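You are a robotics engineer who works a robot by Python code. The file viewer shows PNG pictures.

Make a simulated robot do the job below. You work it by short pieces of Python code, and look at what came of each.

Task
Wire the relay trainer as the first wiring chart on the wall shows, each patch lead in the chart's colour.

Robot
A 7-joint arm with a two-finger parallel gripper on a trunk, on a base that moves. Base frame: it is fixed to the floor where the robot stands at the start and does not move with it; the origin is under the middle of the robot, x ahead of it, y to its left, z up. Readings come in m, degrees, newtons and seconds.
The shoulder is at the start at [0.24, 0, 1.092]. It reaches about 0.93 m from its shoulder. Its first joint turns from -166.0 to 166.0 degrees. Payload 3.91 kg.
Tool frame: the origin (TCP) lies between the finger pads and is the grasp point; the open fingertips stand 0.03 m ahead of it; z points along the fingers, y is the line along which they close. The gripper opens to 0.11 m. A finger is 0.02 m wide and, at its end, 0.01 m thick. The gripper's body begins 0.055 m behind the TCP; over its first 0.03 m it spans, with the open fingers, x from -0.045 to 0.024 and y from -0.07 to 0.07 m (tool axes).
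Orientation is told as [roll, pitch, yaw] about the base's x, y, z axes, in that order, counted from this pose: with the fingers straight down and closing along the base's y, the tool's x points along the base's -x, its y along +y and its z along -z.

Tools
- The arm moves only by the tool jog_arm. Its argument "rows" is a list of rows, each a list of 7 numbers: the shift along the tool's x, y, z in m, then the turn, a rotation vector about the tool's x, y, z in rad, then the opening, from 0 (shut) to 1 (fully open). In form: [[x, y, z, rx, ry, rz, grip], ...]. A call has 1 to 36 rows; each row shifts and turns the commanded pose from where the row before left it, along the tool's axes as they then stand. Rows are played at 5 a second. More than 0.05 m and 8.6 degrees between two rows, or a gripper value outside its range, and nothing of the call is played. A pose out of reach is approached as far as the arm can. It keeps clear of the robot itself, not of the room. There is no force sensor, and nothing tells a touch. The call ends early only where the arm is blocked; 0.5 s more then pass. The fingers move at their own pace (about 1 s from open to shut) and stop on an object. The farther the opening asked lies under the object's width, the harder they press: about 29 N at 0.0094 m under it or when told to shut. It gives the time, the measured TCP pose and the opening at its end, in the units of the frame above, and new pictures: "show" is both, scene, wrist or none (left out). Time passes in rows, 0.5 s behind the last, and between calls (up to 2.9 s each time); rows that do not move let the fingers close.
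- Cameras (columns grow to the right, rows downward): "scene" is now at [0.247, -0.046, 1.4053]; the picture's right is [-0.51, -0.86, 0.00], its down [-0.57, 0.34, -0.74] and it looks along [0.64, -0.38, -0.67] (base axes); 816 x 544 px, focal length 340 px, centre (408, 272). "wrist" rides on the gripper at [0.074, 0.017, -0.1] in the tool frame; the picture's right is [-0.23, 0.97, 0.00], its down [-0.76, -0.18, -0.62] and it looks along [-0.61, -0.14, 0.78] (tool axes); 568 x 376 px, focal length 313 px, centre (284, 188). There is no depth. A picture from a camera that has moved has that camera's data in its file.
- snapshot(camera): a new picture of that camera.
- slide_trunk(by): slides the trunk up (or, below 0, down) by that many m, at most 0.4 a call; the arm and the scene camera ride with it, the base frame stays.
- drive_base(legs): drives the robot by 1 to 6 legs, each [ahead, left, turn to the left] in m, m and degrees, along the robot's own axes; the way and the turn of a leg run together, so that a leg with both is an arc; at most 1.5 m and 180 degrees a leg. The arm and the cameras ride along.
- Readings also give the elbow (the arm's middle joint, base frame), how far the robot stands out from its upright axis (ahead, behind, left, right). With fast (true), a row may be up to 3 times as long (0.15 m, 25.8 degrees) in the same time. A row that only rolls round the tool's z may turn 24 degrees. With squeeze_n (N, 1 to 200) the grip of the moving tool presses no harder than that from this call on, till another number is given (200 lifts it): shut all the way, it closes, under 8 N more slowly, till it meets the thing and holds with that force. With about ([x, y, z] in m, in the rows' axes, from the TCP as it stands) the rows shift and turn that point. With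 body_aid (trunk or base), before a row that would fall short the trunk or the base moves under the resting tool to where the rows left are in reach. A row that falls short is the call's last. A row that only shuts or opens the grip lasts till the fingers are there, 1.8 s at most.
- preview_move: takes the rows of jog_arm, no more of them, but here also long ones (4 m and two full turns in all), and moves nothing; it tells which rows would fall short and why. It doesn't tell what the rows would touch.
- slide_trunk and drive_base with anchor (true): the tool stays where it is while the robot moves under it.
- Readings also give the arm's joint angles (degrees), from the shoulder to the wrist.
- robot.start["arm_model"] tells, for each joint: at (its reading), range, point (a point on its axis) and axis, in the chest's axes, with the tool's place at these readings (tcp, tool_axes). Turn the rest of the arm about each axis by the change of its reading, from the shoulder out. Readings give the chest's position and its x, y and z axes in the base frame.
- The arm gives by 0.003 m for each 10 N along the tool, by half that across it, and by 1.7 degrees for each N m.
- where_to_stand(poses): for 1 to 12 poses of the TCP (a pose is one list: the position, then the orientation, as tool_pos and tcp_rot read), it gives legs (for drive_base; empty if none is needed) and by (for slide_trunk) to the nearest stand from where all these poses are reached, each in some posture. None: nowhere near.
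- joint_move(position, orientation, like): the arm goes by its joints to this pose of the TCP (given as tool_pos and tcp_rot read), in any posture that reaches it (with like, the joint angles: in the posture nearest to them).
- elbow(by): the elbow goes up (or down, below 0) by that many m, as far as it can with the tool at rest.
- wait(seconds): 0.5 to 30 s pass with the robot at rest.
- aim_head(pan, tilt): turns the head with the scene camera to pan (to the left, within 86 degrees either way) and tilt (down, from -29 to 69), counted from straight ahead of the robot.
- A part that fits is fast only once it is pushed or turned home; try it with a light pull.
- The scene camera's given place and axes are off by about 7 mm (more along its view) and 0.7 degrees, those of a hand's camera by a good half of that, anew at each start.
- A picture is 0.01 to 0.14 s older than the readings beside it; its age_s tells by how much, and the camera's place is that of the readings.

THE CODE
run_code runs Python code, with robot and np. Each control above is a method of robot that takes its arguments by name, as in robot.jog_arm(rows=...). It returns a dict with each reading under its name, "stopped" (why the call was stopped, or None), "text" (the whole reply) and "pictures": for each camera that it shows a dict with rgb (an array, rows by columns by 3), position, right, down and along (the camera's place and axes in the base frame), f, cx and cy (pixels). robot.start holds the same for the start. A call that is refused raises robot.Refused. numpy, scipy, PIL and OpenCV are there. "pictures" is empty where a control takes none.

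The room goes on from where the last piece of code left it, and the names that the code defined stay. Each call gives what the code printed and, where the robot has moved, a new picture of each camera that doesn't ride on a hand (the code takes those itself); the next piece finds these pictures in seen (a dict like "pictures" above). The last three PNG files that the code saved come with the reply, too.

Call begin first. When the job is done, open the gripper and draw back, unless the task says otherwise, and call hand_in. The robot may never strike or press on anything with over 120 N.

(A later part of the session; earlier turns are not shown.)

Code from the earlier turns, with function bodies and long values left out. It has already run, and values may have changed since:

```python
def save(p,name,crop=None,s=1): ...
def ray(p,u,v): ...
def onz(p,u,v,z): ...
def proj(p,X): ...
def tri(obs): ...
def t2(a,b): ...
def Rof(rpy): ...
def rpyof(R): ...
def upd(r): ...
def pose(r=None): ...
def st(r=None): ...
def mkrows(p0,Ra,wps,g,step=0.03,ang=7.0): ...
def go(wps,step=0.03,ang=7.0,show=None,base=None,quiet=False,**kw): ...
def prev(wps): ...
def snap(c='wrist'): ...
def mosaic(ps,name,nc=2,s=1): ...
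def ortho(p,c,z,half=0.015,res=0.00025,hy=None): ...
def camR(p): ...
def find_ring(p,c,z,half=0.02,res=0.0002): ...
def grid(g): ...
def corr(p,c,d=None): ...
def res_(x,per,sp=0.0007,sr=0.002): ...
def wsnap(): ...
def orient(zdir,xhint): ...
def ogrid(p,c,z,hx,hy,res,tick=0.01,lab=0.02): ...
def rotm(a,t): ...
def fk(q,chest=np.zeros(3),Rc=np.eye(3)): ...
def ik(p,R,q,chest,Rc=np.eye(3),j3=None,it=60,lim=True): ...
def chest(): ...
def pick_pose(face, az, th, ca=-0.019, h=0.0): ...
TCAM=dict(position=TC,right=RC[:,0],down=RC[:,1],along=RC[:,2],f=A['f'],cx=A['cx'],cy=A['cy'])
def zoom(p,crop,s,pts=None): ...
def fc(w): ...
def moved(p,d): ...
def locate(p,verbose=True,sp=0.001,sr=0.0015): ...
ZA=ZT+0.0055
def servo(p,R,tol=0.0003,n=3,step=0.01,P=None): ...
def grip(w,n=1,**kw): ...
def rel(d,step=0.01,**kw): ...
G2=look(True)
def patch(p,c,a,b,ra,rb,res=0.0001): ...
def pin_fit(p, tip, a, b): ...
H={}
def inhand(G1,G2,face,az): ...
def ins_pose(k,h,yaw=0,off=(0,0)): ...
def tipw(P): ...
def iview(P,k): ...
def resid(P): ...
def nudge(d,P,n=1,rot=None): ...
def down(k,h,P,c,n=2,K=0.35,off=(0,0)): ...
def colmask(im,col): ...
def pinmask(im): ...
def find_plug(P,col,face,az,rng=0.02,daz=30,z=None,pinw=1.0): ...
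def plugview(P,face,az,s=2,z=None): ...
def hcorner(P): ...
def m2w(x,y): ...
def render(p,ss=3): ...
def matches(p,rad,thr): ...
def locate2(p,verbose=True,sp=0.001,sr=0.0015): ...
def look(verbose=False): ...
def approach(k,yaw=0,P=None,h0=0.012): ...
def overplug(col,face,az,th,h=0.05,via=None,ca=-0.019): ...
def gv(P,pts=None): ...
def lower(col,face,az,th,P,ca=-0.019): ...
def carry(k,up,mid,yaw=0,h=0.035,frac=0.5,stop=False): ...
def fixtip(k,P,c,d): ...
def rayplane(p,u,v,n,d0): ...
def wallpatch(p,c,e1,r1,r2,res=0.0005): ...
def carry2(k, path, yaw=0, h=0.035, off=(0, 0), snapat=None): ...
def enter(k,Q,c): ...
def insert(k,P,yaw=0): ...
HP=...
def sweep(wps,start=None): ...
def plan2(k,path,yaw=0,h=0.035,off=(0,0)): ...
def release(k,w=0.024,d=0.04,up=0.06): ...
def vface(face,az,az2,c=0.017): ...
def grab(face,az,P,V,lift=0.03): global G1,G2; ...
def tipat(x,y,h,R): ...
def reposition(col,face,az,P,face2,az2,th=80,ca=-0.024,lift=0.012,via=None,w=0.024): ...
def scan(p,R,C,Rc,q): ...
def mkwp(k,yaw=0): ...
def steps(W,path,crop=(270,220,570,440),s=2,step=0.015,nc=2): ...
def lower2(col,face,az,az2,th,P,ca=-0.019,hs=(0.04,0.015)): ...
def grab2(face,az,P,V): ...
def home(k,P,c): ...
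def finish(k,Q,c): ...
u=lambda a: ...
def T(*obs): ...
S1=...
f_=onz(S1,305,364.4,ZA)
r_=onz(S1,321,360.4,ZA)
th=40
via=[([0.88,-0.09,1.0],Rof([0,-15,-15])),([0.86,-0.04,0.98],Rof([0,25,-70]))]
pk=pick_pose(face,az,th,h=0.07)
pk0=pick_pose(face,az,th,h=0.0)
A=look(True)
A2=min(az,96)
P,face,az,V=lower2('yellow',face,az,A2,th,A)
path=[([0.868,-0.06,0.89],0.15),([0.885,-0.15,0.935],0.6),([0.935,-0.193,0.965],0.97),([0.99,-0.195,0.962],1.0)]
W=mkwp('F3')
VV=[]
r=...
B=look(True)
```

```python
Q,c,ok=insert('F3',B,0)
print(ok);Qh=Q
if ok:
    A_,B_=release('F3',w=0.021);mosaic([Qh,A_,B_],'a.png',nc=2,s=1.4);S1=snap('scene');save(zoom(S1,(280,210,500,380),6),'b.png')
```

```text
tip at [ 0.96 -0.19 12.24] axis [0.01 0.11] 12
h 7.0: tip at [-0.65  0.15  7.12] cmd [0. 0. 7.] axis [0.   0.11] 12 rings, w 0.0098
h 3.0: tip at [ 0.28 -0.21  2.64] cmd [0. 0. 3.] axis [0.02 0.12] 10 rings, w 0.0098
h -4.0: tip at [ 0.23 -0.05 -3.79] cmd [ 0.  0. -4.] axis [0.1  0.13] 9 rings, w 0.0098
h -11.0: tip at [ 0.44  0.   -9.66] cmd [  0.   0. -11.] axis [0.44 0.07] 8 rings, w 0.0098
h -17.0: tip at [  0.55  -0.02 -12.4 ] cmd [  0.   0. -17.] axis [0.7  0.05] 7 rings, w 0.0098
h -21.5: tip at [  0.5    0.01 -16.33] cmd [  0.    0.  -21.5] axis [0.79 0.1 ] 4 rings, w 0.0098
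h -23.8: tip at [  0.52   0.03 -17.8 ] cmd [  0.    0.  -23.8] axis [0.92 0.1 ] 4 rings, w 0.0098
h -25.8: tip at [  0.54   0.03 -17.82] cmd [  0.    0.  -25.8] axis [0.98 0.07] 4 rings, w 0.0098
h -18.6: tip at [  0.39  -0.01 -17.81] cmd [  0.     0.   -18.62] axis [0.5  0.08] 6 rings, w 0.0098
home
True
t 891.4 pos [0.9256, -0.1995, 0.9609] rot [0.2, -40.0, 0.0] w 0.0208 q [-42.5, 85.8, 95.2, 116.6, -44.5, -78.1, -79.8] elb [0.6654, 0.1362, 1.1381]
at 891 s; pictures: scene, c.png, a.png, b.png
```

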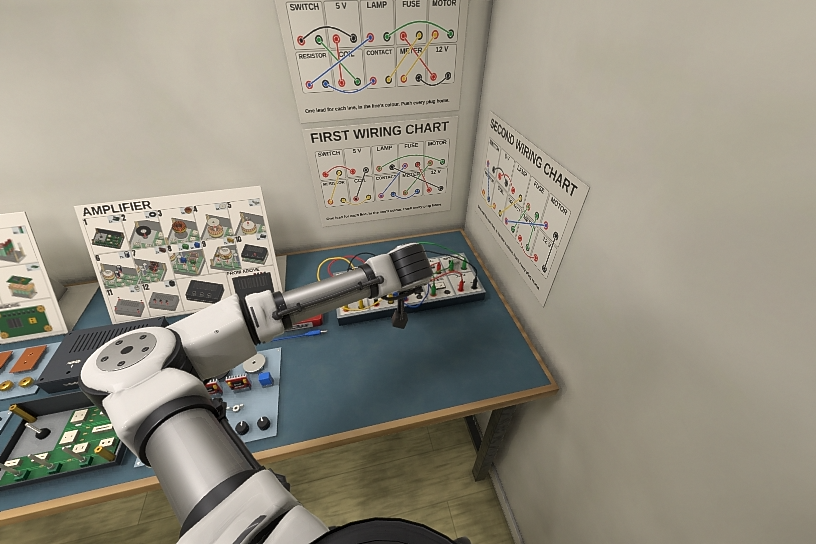

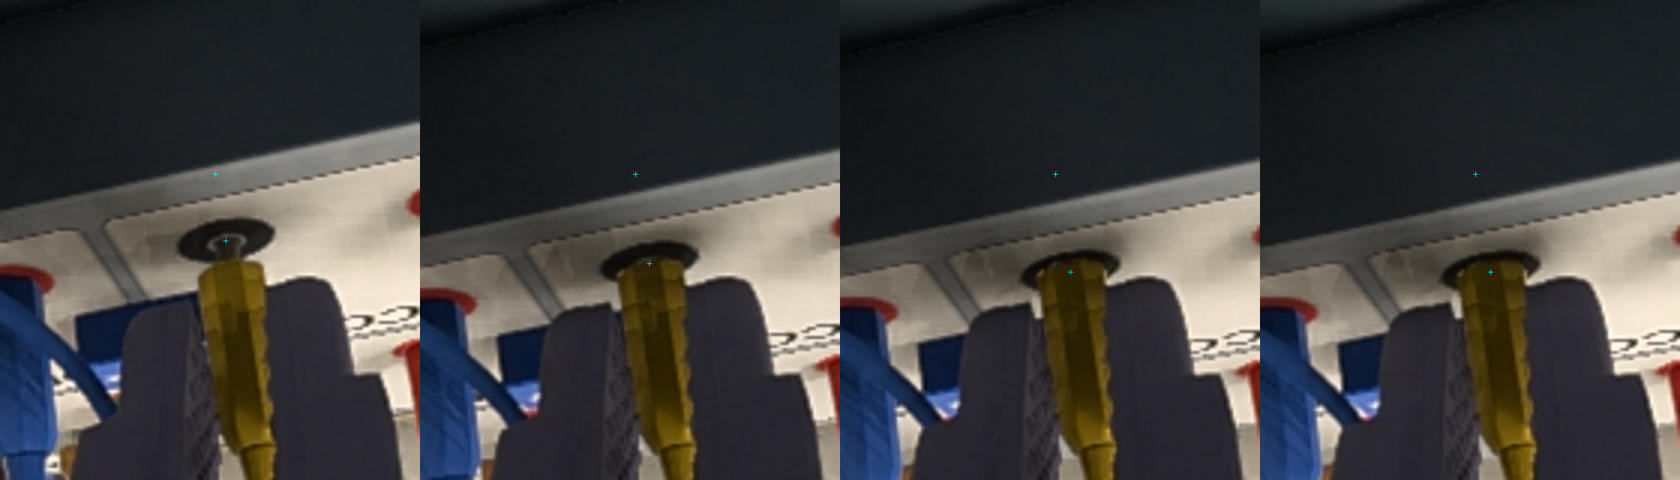

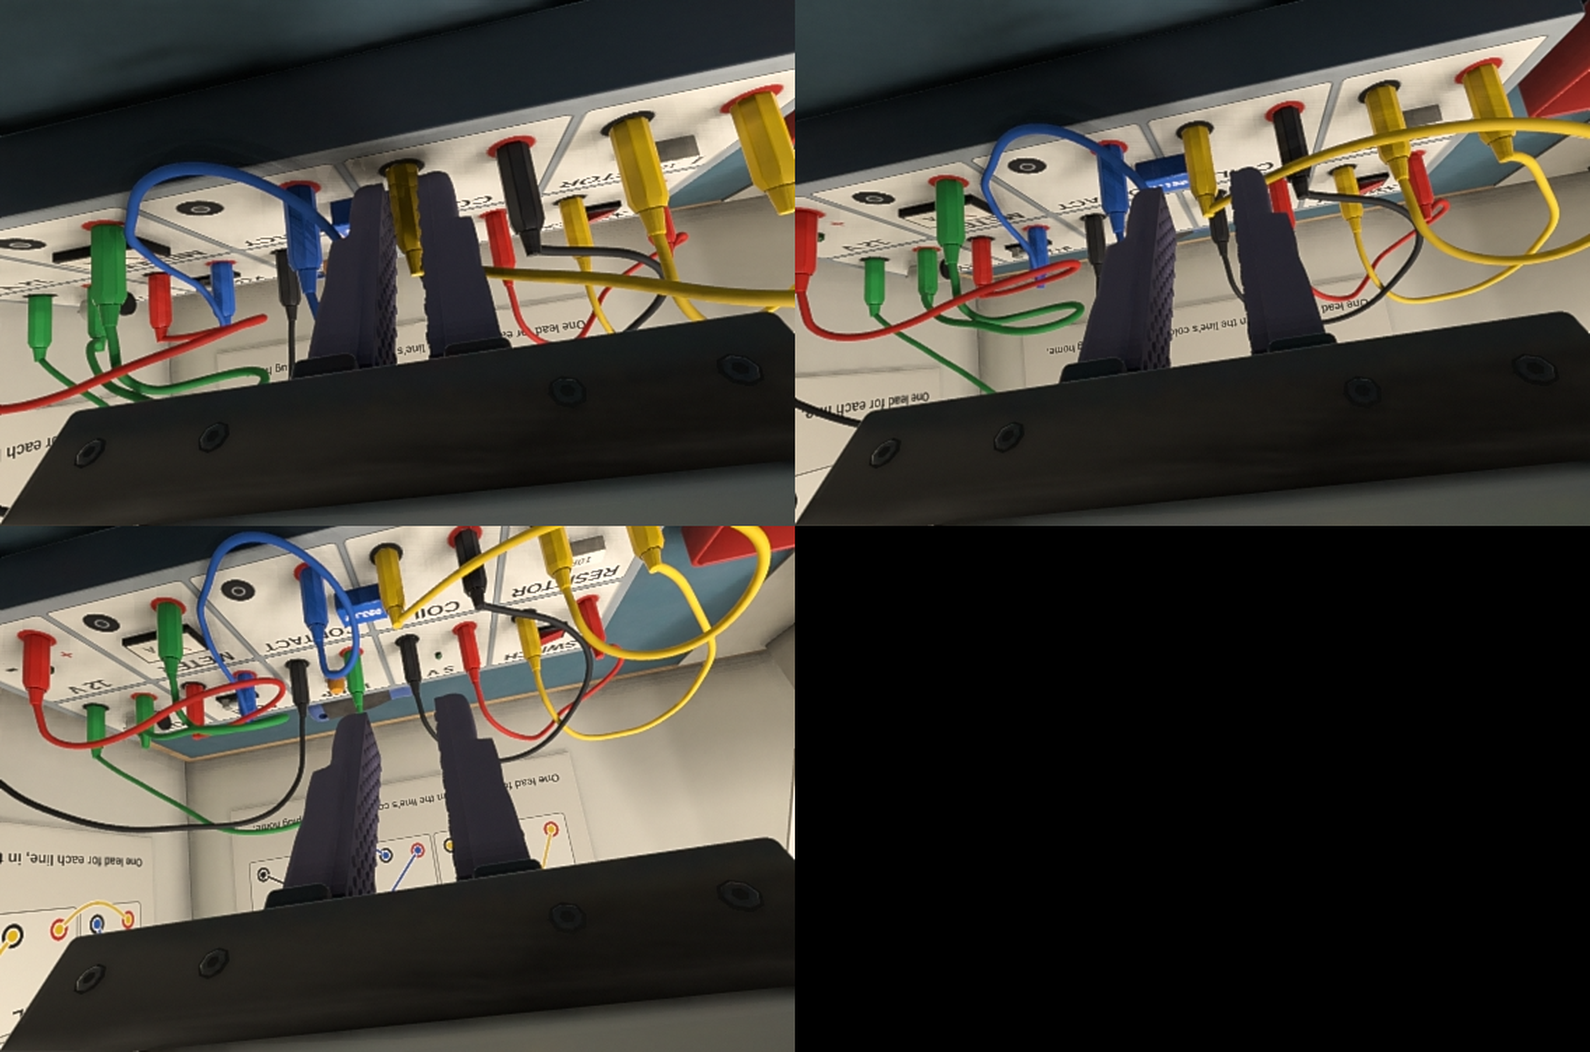

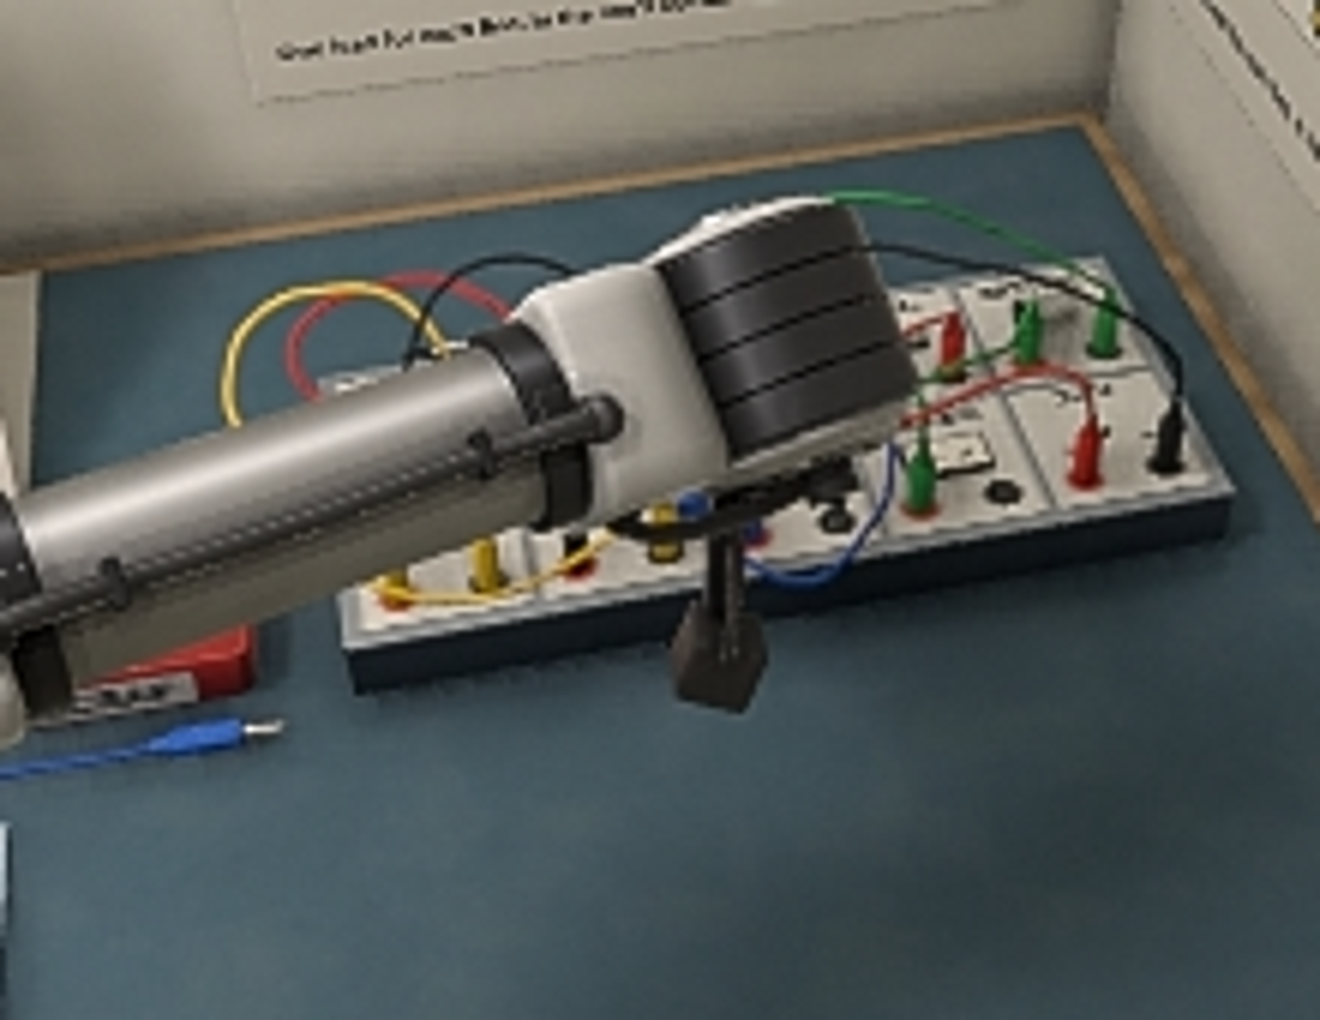

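```python
th=50;CA=-0.0215;face=np.array([0.9587,-0.0146]);az=-93
via=[([0.90,-0.14,1.02],Rof([0,-5,15])),([0.93,-0.02,1.0],Rof([0,25,65]))]
pk=pick_pose(face,az,th,h=0.08,ca=CA);pk0=pick_pose(face,az,th,h=0,ca=CA)
top=(pk0[0]+[0,0.04,0.33],pk0[1])
sweep(via+[pk,pk0]);r=prev(via+[pk,pk0,top]);C,Rc=chest()
for w in (pk0,top):print([(x[0],float(x[1]),float(x[2]),x[3][3:]) for x in scan(*w,C,Rc,[-60,80,100,70,-120,-70,-100]) if x[1]>1.05][::2])
X=pk0[0]+HP@pk0[1].T;print(X[:8].round(3))
```

```text
max x 1.052 min y -0.272 min z 0.843 max y by poster None
every row is in reach
[(90, 1.056, 35.7, [59, -115, -79, -88]), (100, 1.085, 38.6, [59, -125, -74, -85]), (110, 1.113, 27.1, [59, -137, -70, -81]), (120, 1.141, 15.1, [59, -149, -66, -76]), (130, 1.165, 2.8, [59, -161, -64, -71])]
[(50, 1.159, 1.9, [57, -105, -113, -108]), (60, 1.181, 6.9, [57, -114, -108, -106]), (70, 1.206, 11.6, [57, -123, -103, -103]), (80, 1.233, 15.9, [57, -133, -99, -100]), (90, 1.261, 19.5, [57, -142, -95, -96]), (100, 1.287, 12.0, [57, -152, -93, -91]), (110, 1.31, 2.7, [57, -161, -91, -87])]
[[1.036 0.086 0.843]
 [1.038 0.121 0.885]
 [0.892 0.094 0.843]
 [0.894 0.129 0.885]
 [1.033 0.03  0.889]
 [1.035 0.065 0.932]
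 [0.889 0.038 0.889]
 [0.891 0.073 0.932]]
at 891 s; pictures: scene
```

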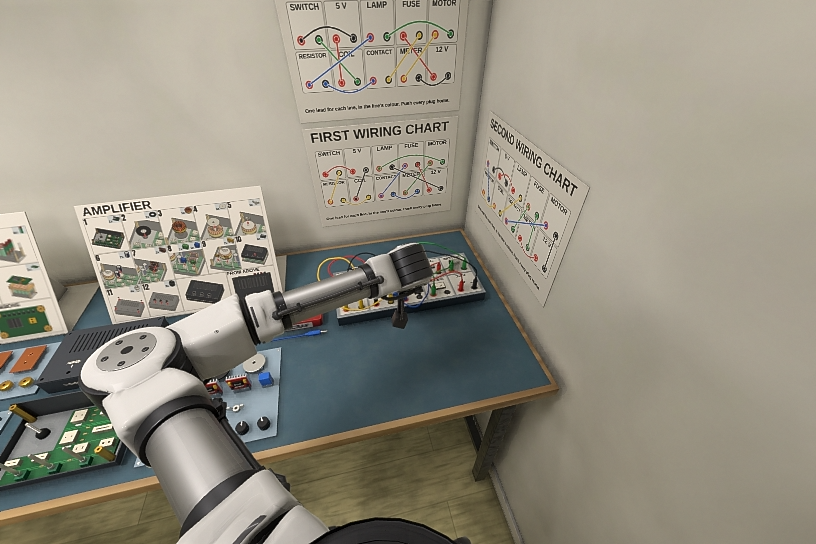

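```python
grip(0.018,2)
A,face,az=overplug('blue',face,az,th,h=0.08,via=via,ca=CA)
r=go([pick_pose(face,az,th,h=0.032,ca=CA)],step=0.012,base=A['toolc']);A=look(True);face,az,s=find_plug(A,'blue',face,az,rng=0.008,daz=15)
save(plugview(A,face,az),'b.png');save(zoom(snap('scene'),(180,220,400,400),5),'c.png')
```

```text
t 895.1 pos [0.8987, -0.1426, 1.0184] rot [-0.3, -5.3, 15.0] w 0.0179 q [-42.6, 87.8, 80.4, 101.2, -84.7, -98.0, -72.7] elb [0.6673, 0.1368, 1.1598]
t 897.4 pos [0.9312, -0.0192, 1.0006] rot [0.1, 25.2, 64.7] w 0.0179 q [-49.7, 81.1, 74.1, 76.1, -103.1, -102.5, -94.3] elb [0.635, 0.1727, 1.1124]
t 899.3 pos [0.9618, 0.02, 0.91] rot [0.2, 39.8, 87.5] w 0.0179 q [-53.1, 69.4, 72.8, 66.2, -103.6, -91.3, -98.7] elb [0.6078, 0.1713, 1.0437]
t 900.5 pos [0.9616, 0.018, 0.9103] rot [0.2, 39.8, 87.5] w 0.0179 q [-54.4, 84.3, 97.0, 66.2, -127.8, -77.3, -91.9] elb [0.6107, 0.193, 1.1248]
8 of 8 features; corr [-0.66 -1.21  0.08 -0.6   0.92  1.37] sd [0.27 0.35 0.44]
plug blue score 1.16 [ 0.9591 -0.0144] -95.5
t 901.7 pos [0.9617, 0.0192, 0.8614] rot [0.3, 40.2, 84.4] w 0.0179 q [-51.8, 81.1, 99.0, 60.6, -127.7, -78.2, -85.3] elb [0.6222, 0.1785, 1.0998]
no panel features
no rings
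plug blue score 1.03 [ 0.9599 -0.0134] -93.5
at 902 s; pictures: scene, a.png, b.png, c.png
```

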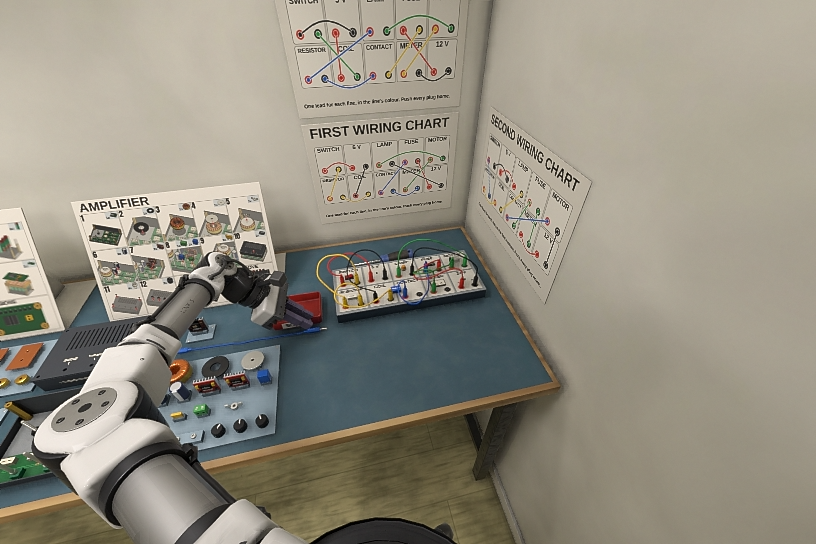

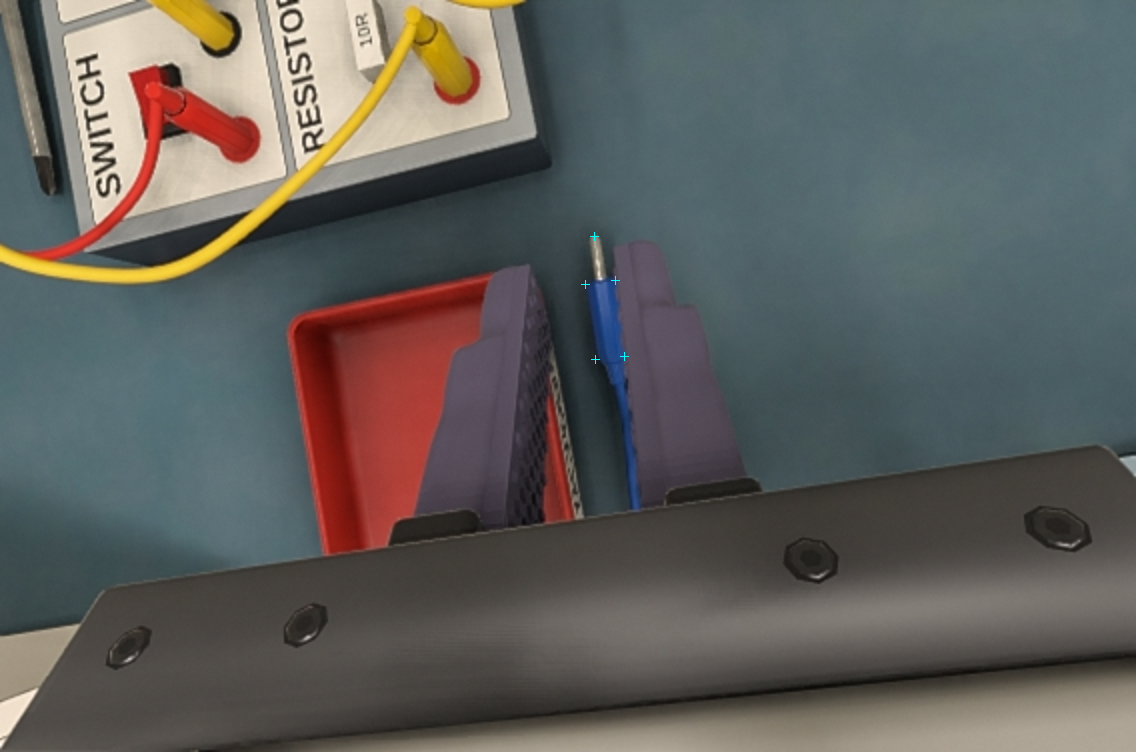

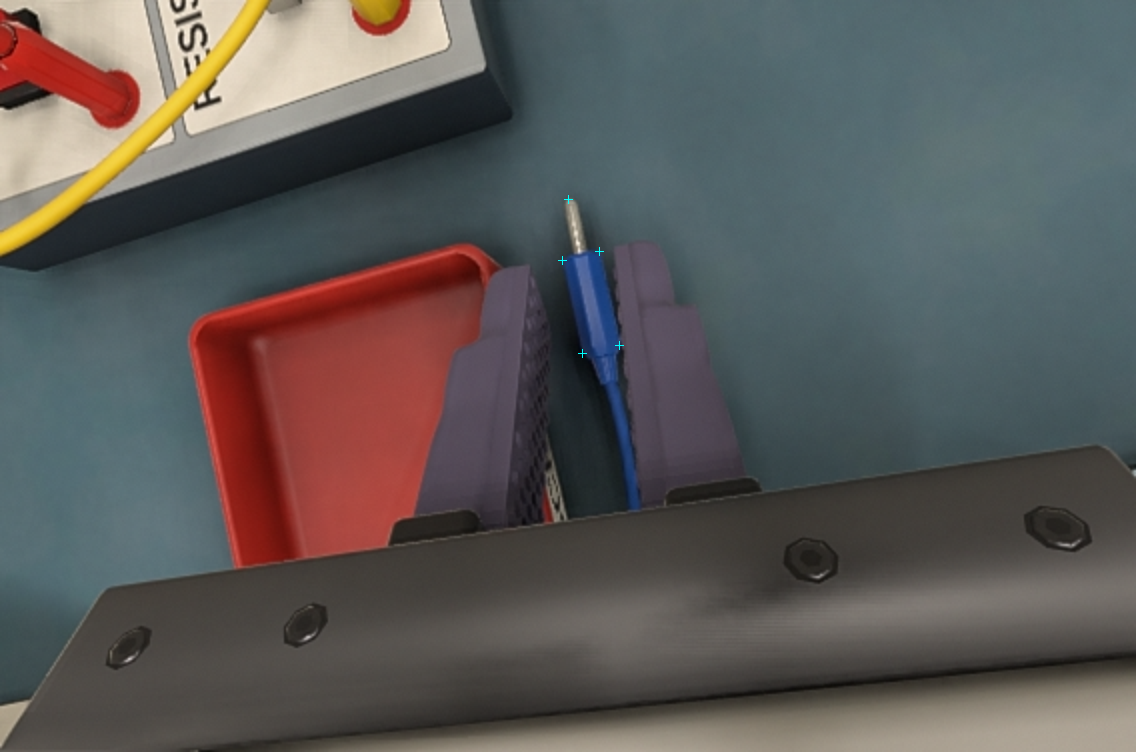

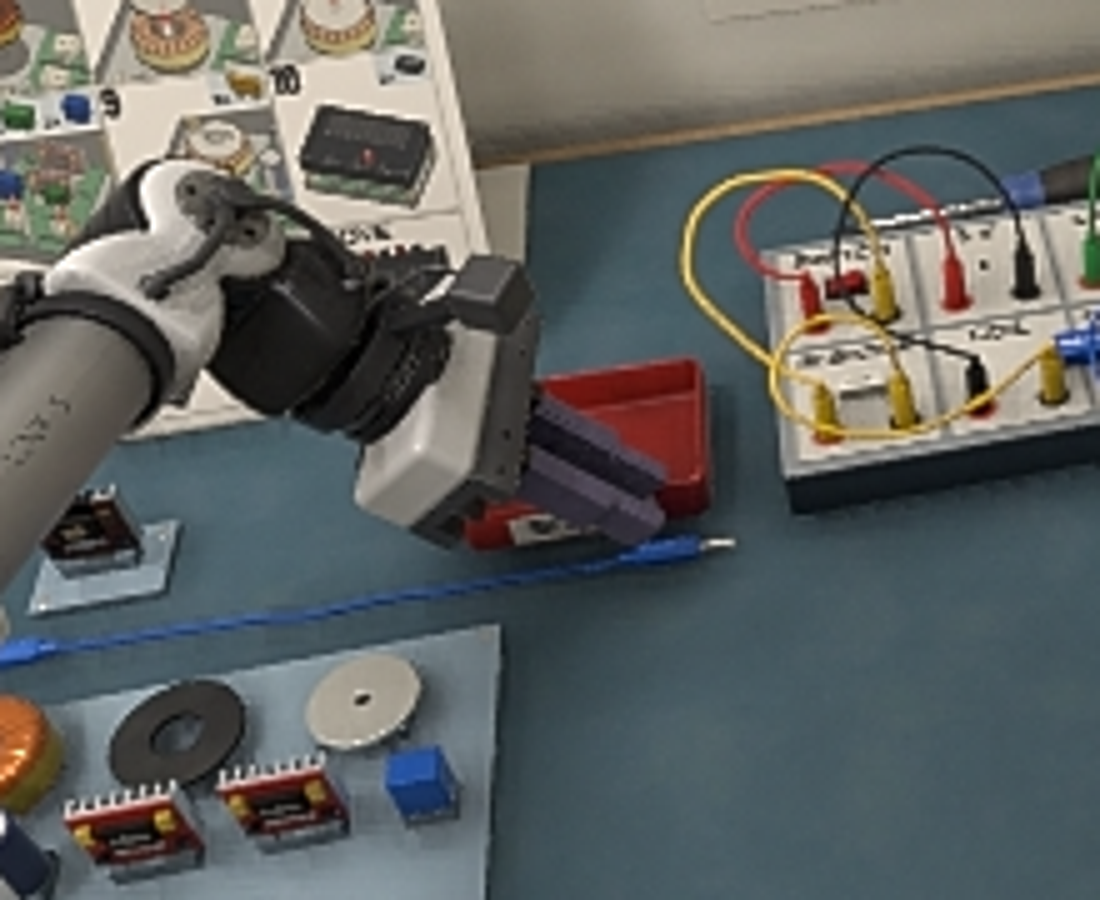

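```python
S0=snap('scene');A2=-92.5;OFF=np.array([-0.001,0]);P=A;VV=[]
for h in (0.02,0.011):
    r=go([pick_pose(face+OFF,A2,th,h=h,ca=CA)],step=0.006,base=P['toolc']);P=look();assert not r['stopped']
    face,az,s=find_plug(P,'blue',face,az,rng=0.006,daz=10);VV.append(P)
r=go([pick_pose(face+OFF,A2,th,h=0.002,ca=CA)],step=0.004,base=P['toolc']);P=look();face,az,s=find_plug(P,'blue',face,az,rng=0.006,daz=10)
print(hcorner(P));V=[gv(VV[-1]),gv(P)];save(plugview(P,face,az),'a.png');save(np.hstack([zoom(S0,(240,270,350,360),7),zoom(snap('scene'),(240,270,350,360),7)]),'c.png')
```

```text
t 902.4 pos [0.9584, 0.0199, 0.852] rot [-0.4, 40.3, 87.2] w 0.0179 q [-53.7, 80.0, 99.4, 63.5, -126.6, -74.5, -87.9] elb [0.6118, 0.1854, 1.0917]
plug blue score 1.16 [ 0.9587 -0.0142] -94.0
t 903.1 pos [0.9593, 0.0174, 0.8423] rot [0.1, 39.7, 88.0] w 0.0179 q [-53.2, 79.3, 99.8, 62.7, -125.9, -74.0, -88.1] elb [0.6141, 0.1805, 1.0875]
plug blue score 1.14 [ 0.959  -0.0139] -94.0
t 904.0 pos [0.9594, 0.0176, 0.8302] rot [0.1, 39.7, 87.5] w 0.0179 q [-52.9, 78.3, 99.9, 61.7, -125.3, -74.1, -87.0] elb [0.6155, 0.1755, 1.0775]
plug blue score 1.08 [ 0.9603 -0.0128] -93.5
0.0007639412117596001
at 904 s; pictures: scene, a.png, c.png
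```

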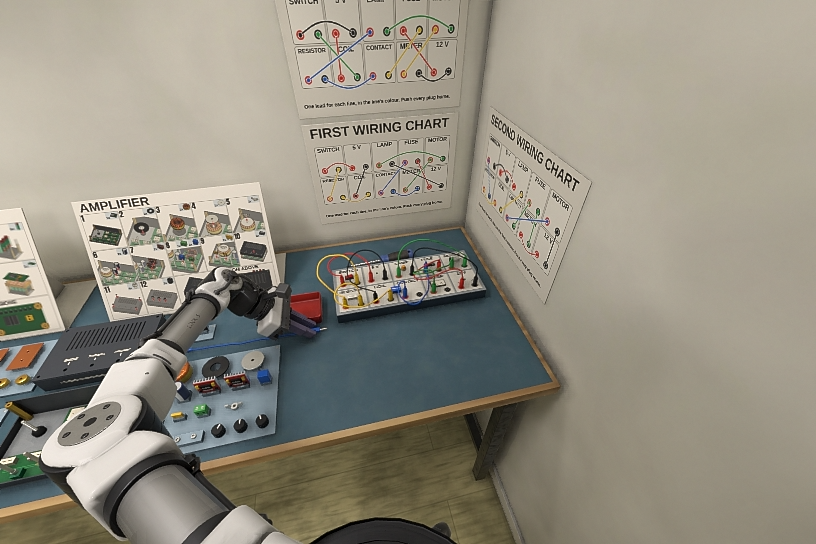

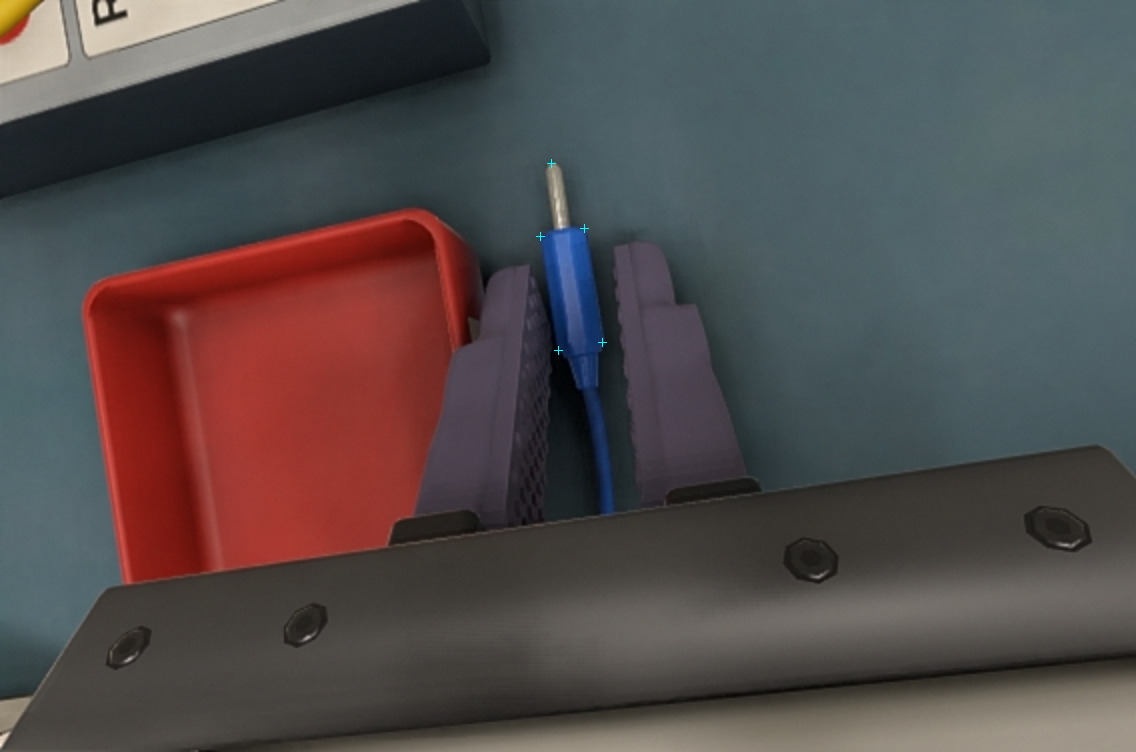

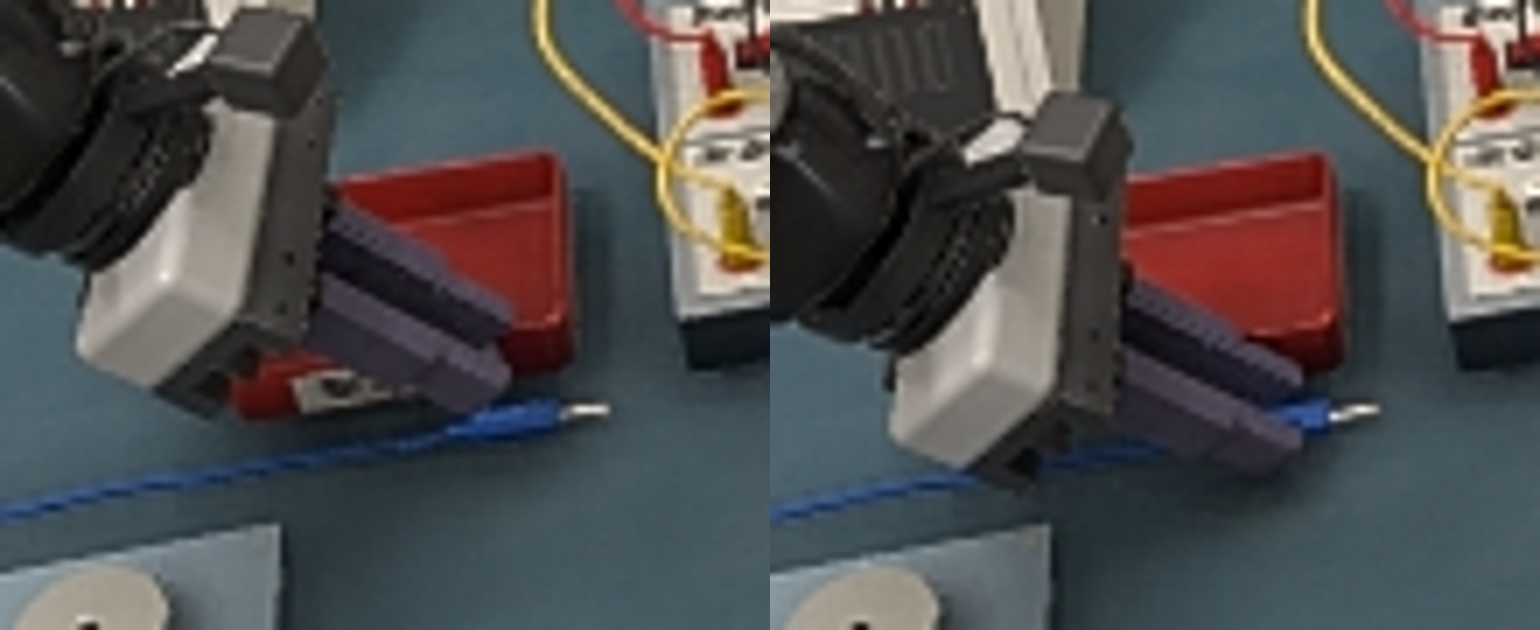

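```python
grab2(face,A2,P,V)
W=mkwp('F5',0)
path=[([0.963,0.06,0.91],0),([0.966,0.09,1.0],0),([0.966,0.10,1.08],0.02),([0.965,0.09,1.165],0.05),([0.865,-0.06,1.16],0.05),([0.862,-0.105,1.113],0.05),([0.862,-0.15,1.099],0.05),([0.862,-0.19,1.088],0.05),([0.862,-0.215,1.07],0.05),([0.859,-0.265,1.025],0.1),([0.875,-0.30,0.965],0.25),([0.905,-0.295,0.935],0.6),([0.94,-0.28,0.925],0.95)]
plan2('F5',path,0,h=0.025)
```

```text
pinch 0.0108 1.19
no panel features
no rings
grip 0.0096 corner 0.09 0.02 sd 0.7
in hand [0.0235 0.001  0.0508] [ 0.768  -0.      0.6404] {'da': np.float64(2.05), 'db': np.float64(-3.95), 'ang': np.float64(-1.5), 'width': np.float64(3.4)} px [279.4325  79.7247]
in hand [0.0236 0.0009 0.0509] [ 0.768  -0.      0.6404] {'da': np.float64(2.15), 'db': np.float64(-3.8), 'ang': np.float64(-0.8), 'width': np.float64(3.9)} px [279.2206  79.564 ]
t 908.5 pos [0.9574, 0.0192, 0.8585] rot [-0.2, 39.8, 87.5] w 0.0096 q [-54.1, 80.2, 99.1, 64.4, -125.8, -74.6, -89.0] elb [0.609, 0.1857, 1.0971]
max x 1.043 min y -0.373 min z 0.87 max y by poster None
every row is in reach
at 909 s; pictures: scene, b.png
```

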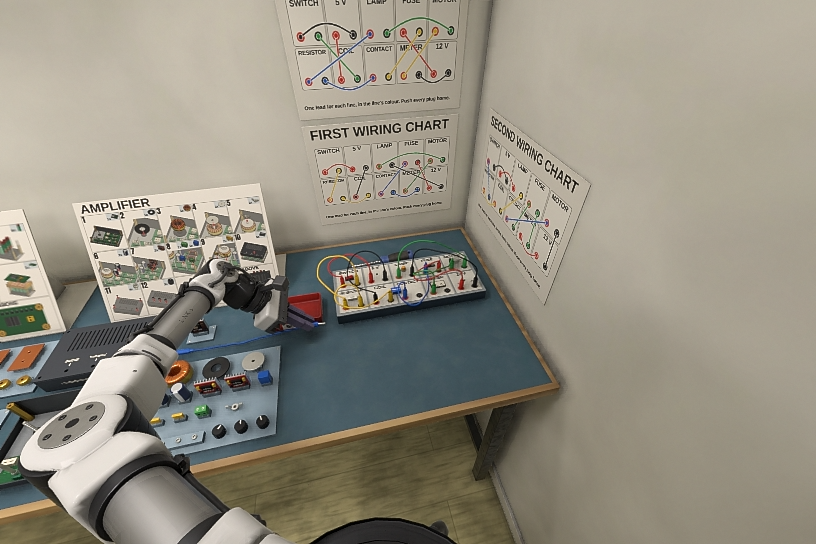

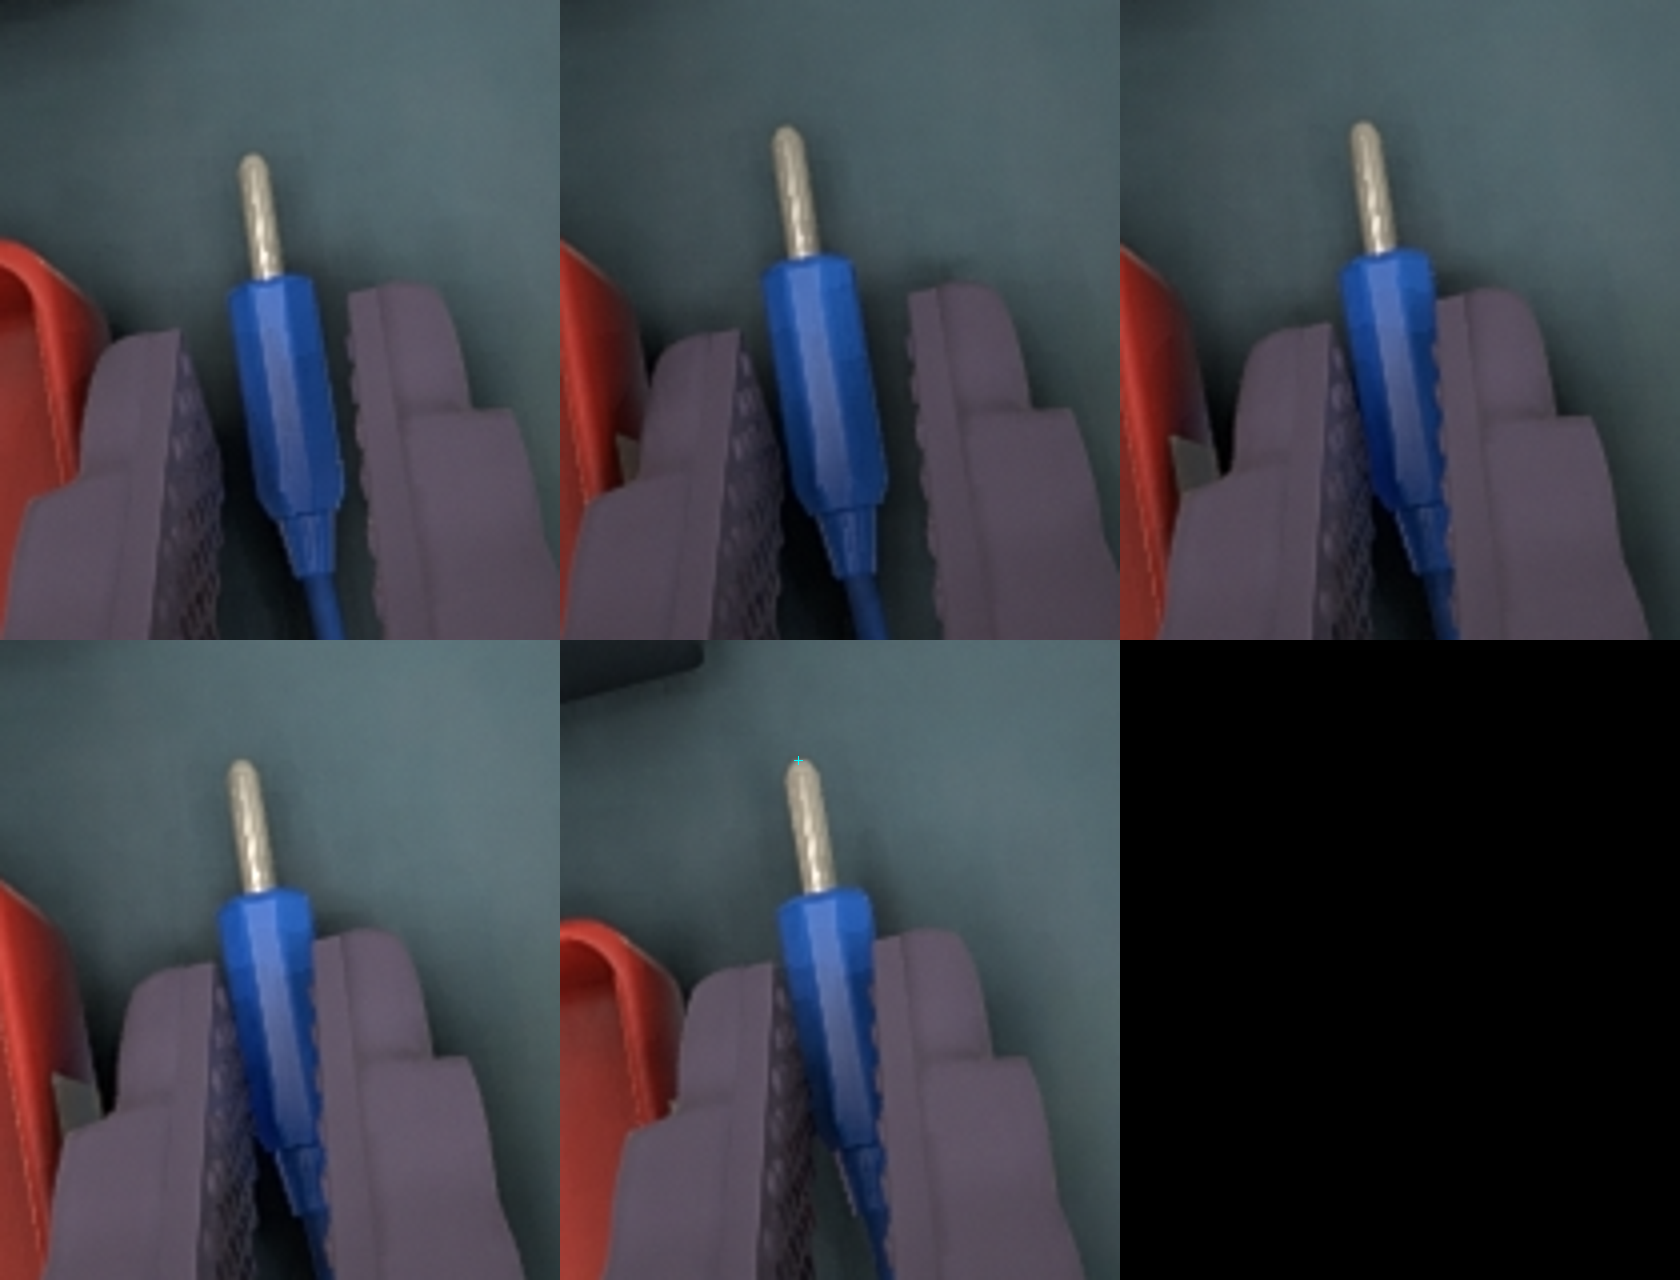

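```python
steps(W,path[:4],crop=(150,190,450,410),s=2,step=0.01)
```

```text
t 910.7 pos [0.9637, 0.0557, 0.9338] rot [-0.2, 39.8, 87.5] w 0.0096 q [-55.2, 85.7, 95.2, 61.8, -128.7, -82.0, -89.1] elb [0.6072, 0.1949, 1.1342]
t 913.1 pos [0.9683, 0.0843, 1.025] rot [-0.2, 39.8, 87.5] w 0.0096 q [-54.7, 91.1, 89.9, 56.7, -130.7, -90.8, -90.1] elb [0.6099, 0.192, 1.1776]
t 915.4 pos [0.9669, 0.0979, 1.1041] rot [-1.3, 38.4, 85.4] w 0.0096 q [-53.6, 96.5, 85.1, 52.6, -131.2, -98.1, -90.9] elb [0.616, 0.1875, 1.2155]
t 918.5 pos [0.9613, 0.0821, 1.1884] rot [-4.2, 35.8, 81.4] w 0.0096 q [-52.0, 103.7, 80.9, 51.1, -132.4, -102.8, -93.1] elb [0.6173, 0.1716, 1.2508]
at 919 s; pictures: scene, a.png
```

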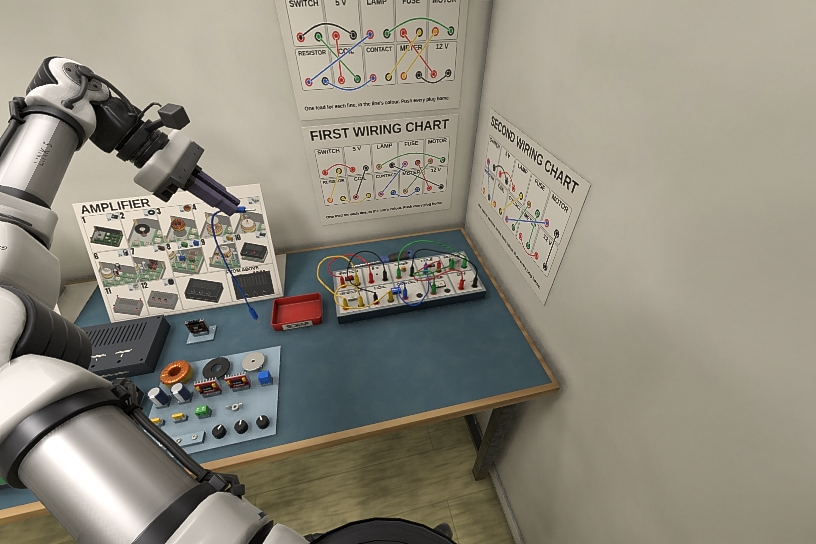

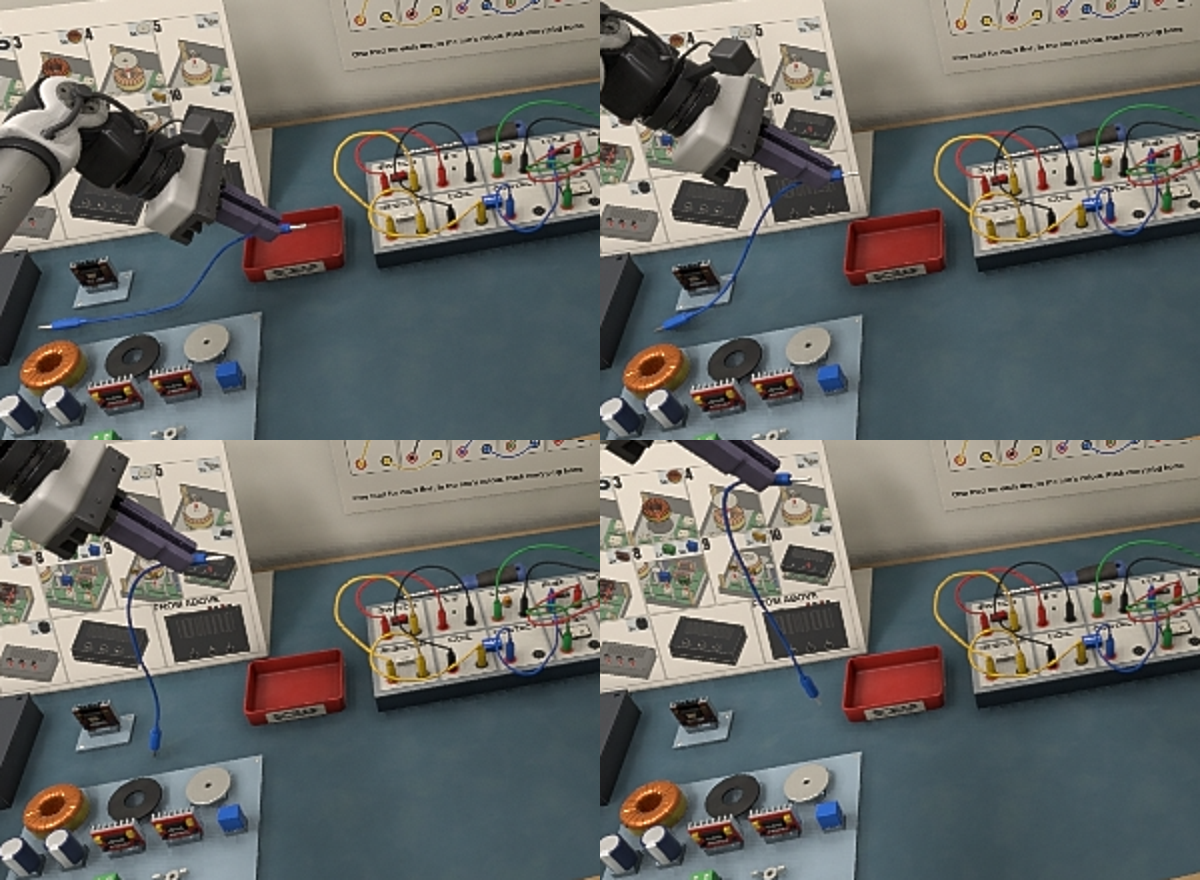

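```python
steps(W,path[4:6],crop=(220,190,520,410),s=2,step=0.01)
robot.wait(seconds=2)
```

```text
t 923.8 pos [0.8643, -0.0655, 1.1856] rot [-4.3, 36.2, 81.6] w 0.0096 q [-64.6, 104.8, 76.2, 94.0, -136.7, -82.3, -117.1] elb [0.554, 0.219, 1.2636]
t 926.4 pos [0.8624, -0.1107, 1.1346] rot [-4.2, 36.2, 81.6] w 0.0096 q [-62.1, 102.9, 80.3, 100.0, -133.4, -74.5, -120.5] elb [0.5714, 0.2136, 1.2438]
at 930 s; pictures: scene, a.png
```

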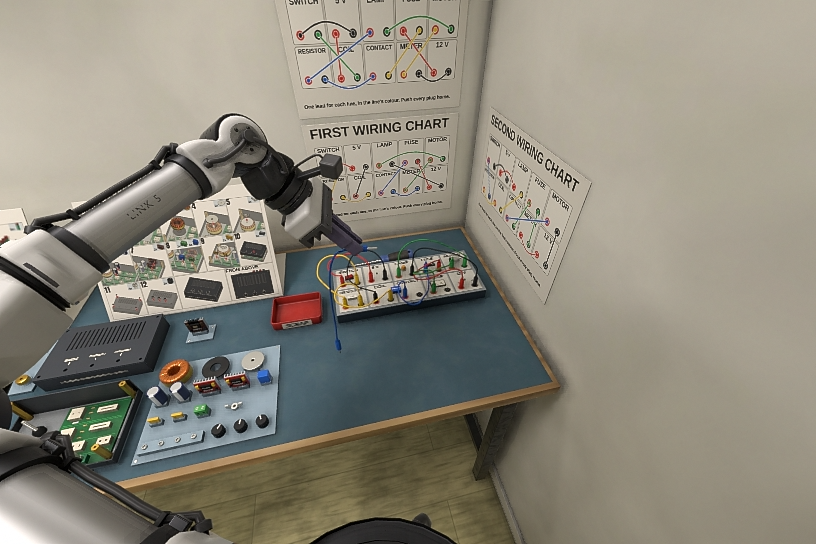

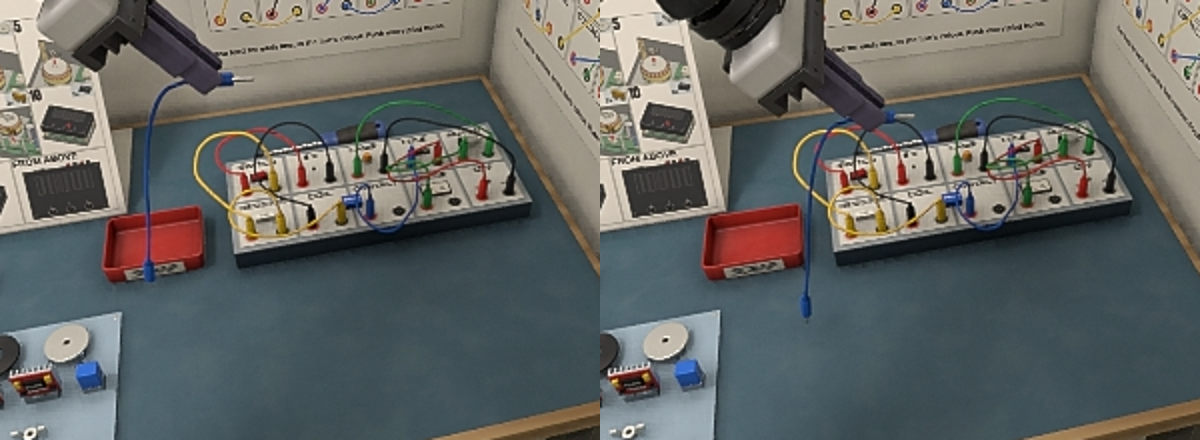

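```python
steps(W,path[6:10],crop=(260,210,540,410),s=2,step=0.006)
```

```text
t 932.1 pos [0.8621, -0.156, 1.1242] rot [-4.2, 36.2, 81.6] w 0.0096 q [-58.2, 103.4, 82.0, 102.2, -131.8, -69.8, -124.8] elb [0.589, 0.1999, 1.2528]
t 934.8 pos [0.8599, -0.1942, 1.1119] rot [-4.8, 36.3, 81.6] w 0.0096 q [-54.6, 104.2, 84.1, 104.2, -130.0, -64.6, -128.7] elb [0.605, 0.1851, 1.2515]
t 936.4 pos [0.8602, -0.2224, 1.0926] rot [-4.1, 36.3, 81.5] w 0.0096 q [-51.2, 103.3, 86.1, 104.3, -128.2, -62.4, -130.6] elb [0.6259, 0.1693, 1.2459]
t 939.4 pos [0.8561, -0.2705, 1.0491] rot [-7.7, 31.8, 76.6] w 0.0096 q [-44.2, 104.0, 91.8, 106.3, -120.7, -56.2, -133.8] elb [0.651, 0.1424, 1.2479]
at 939 s; pictures: scene, a.png
```

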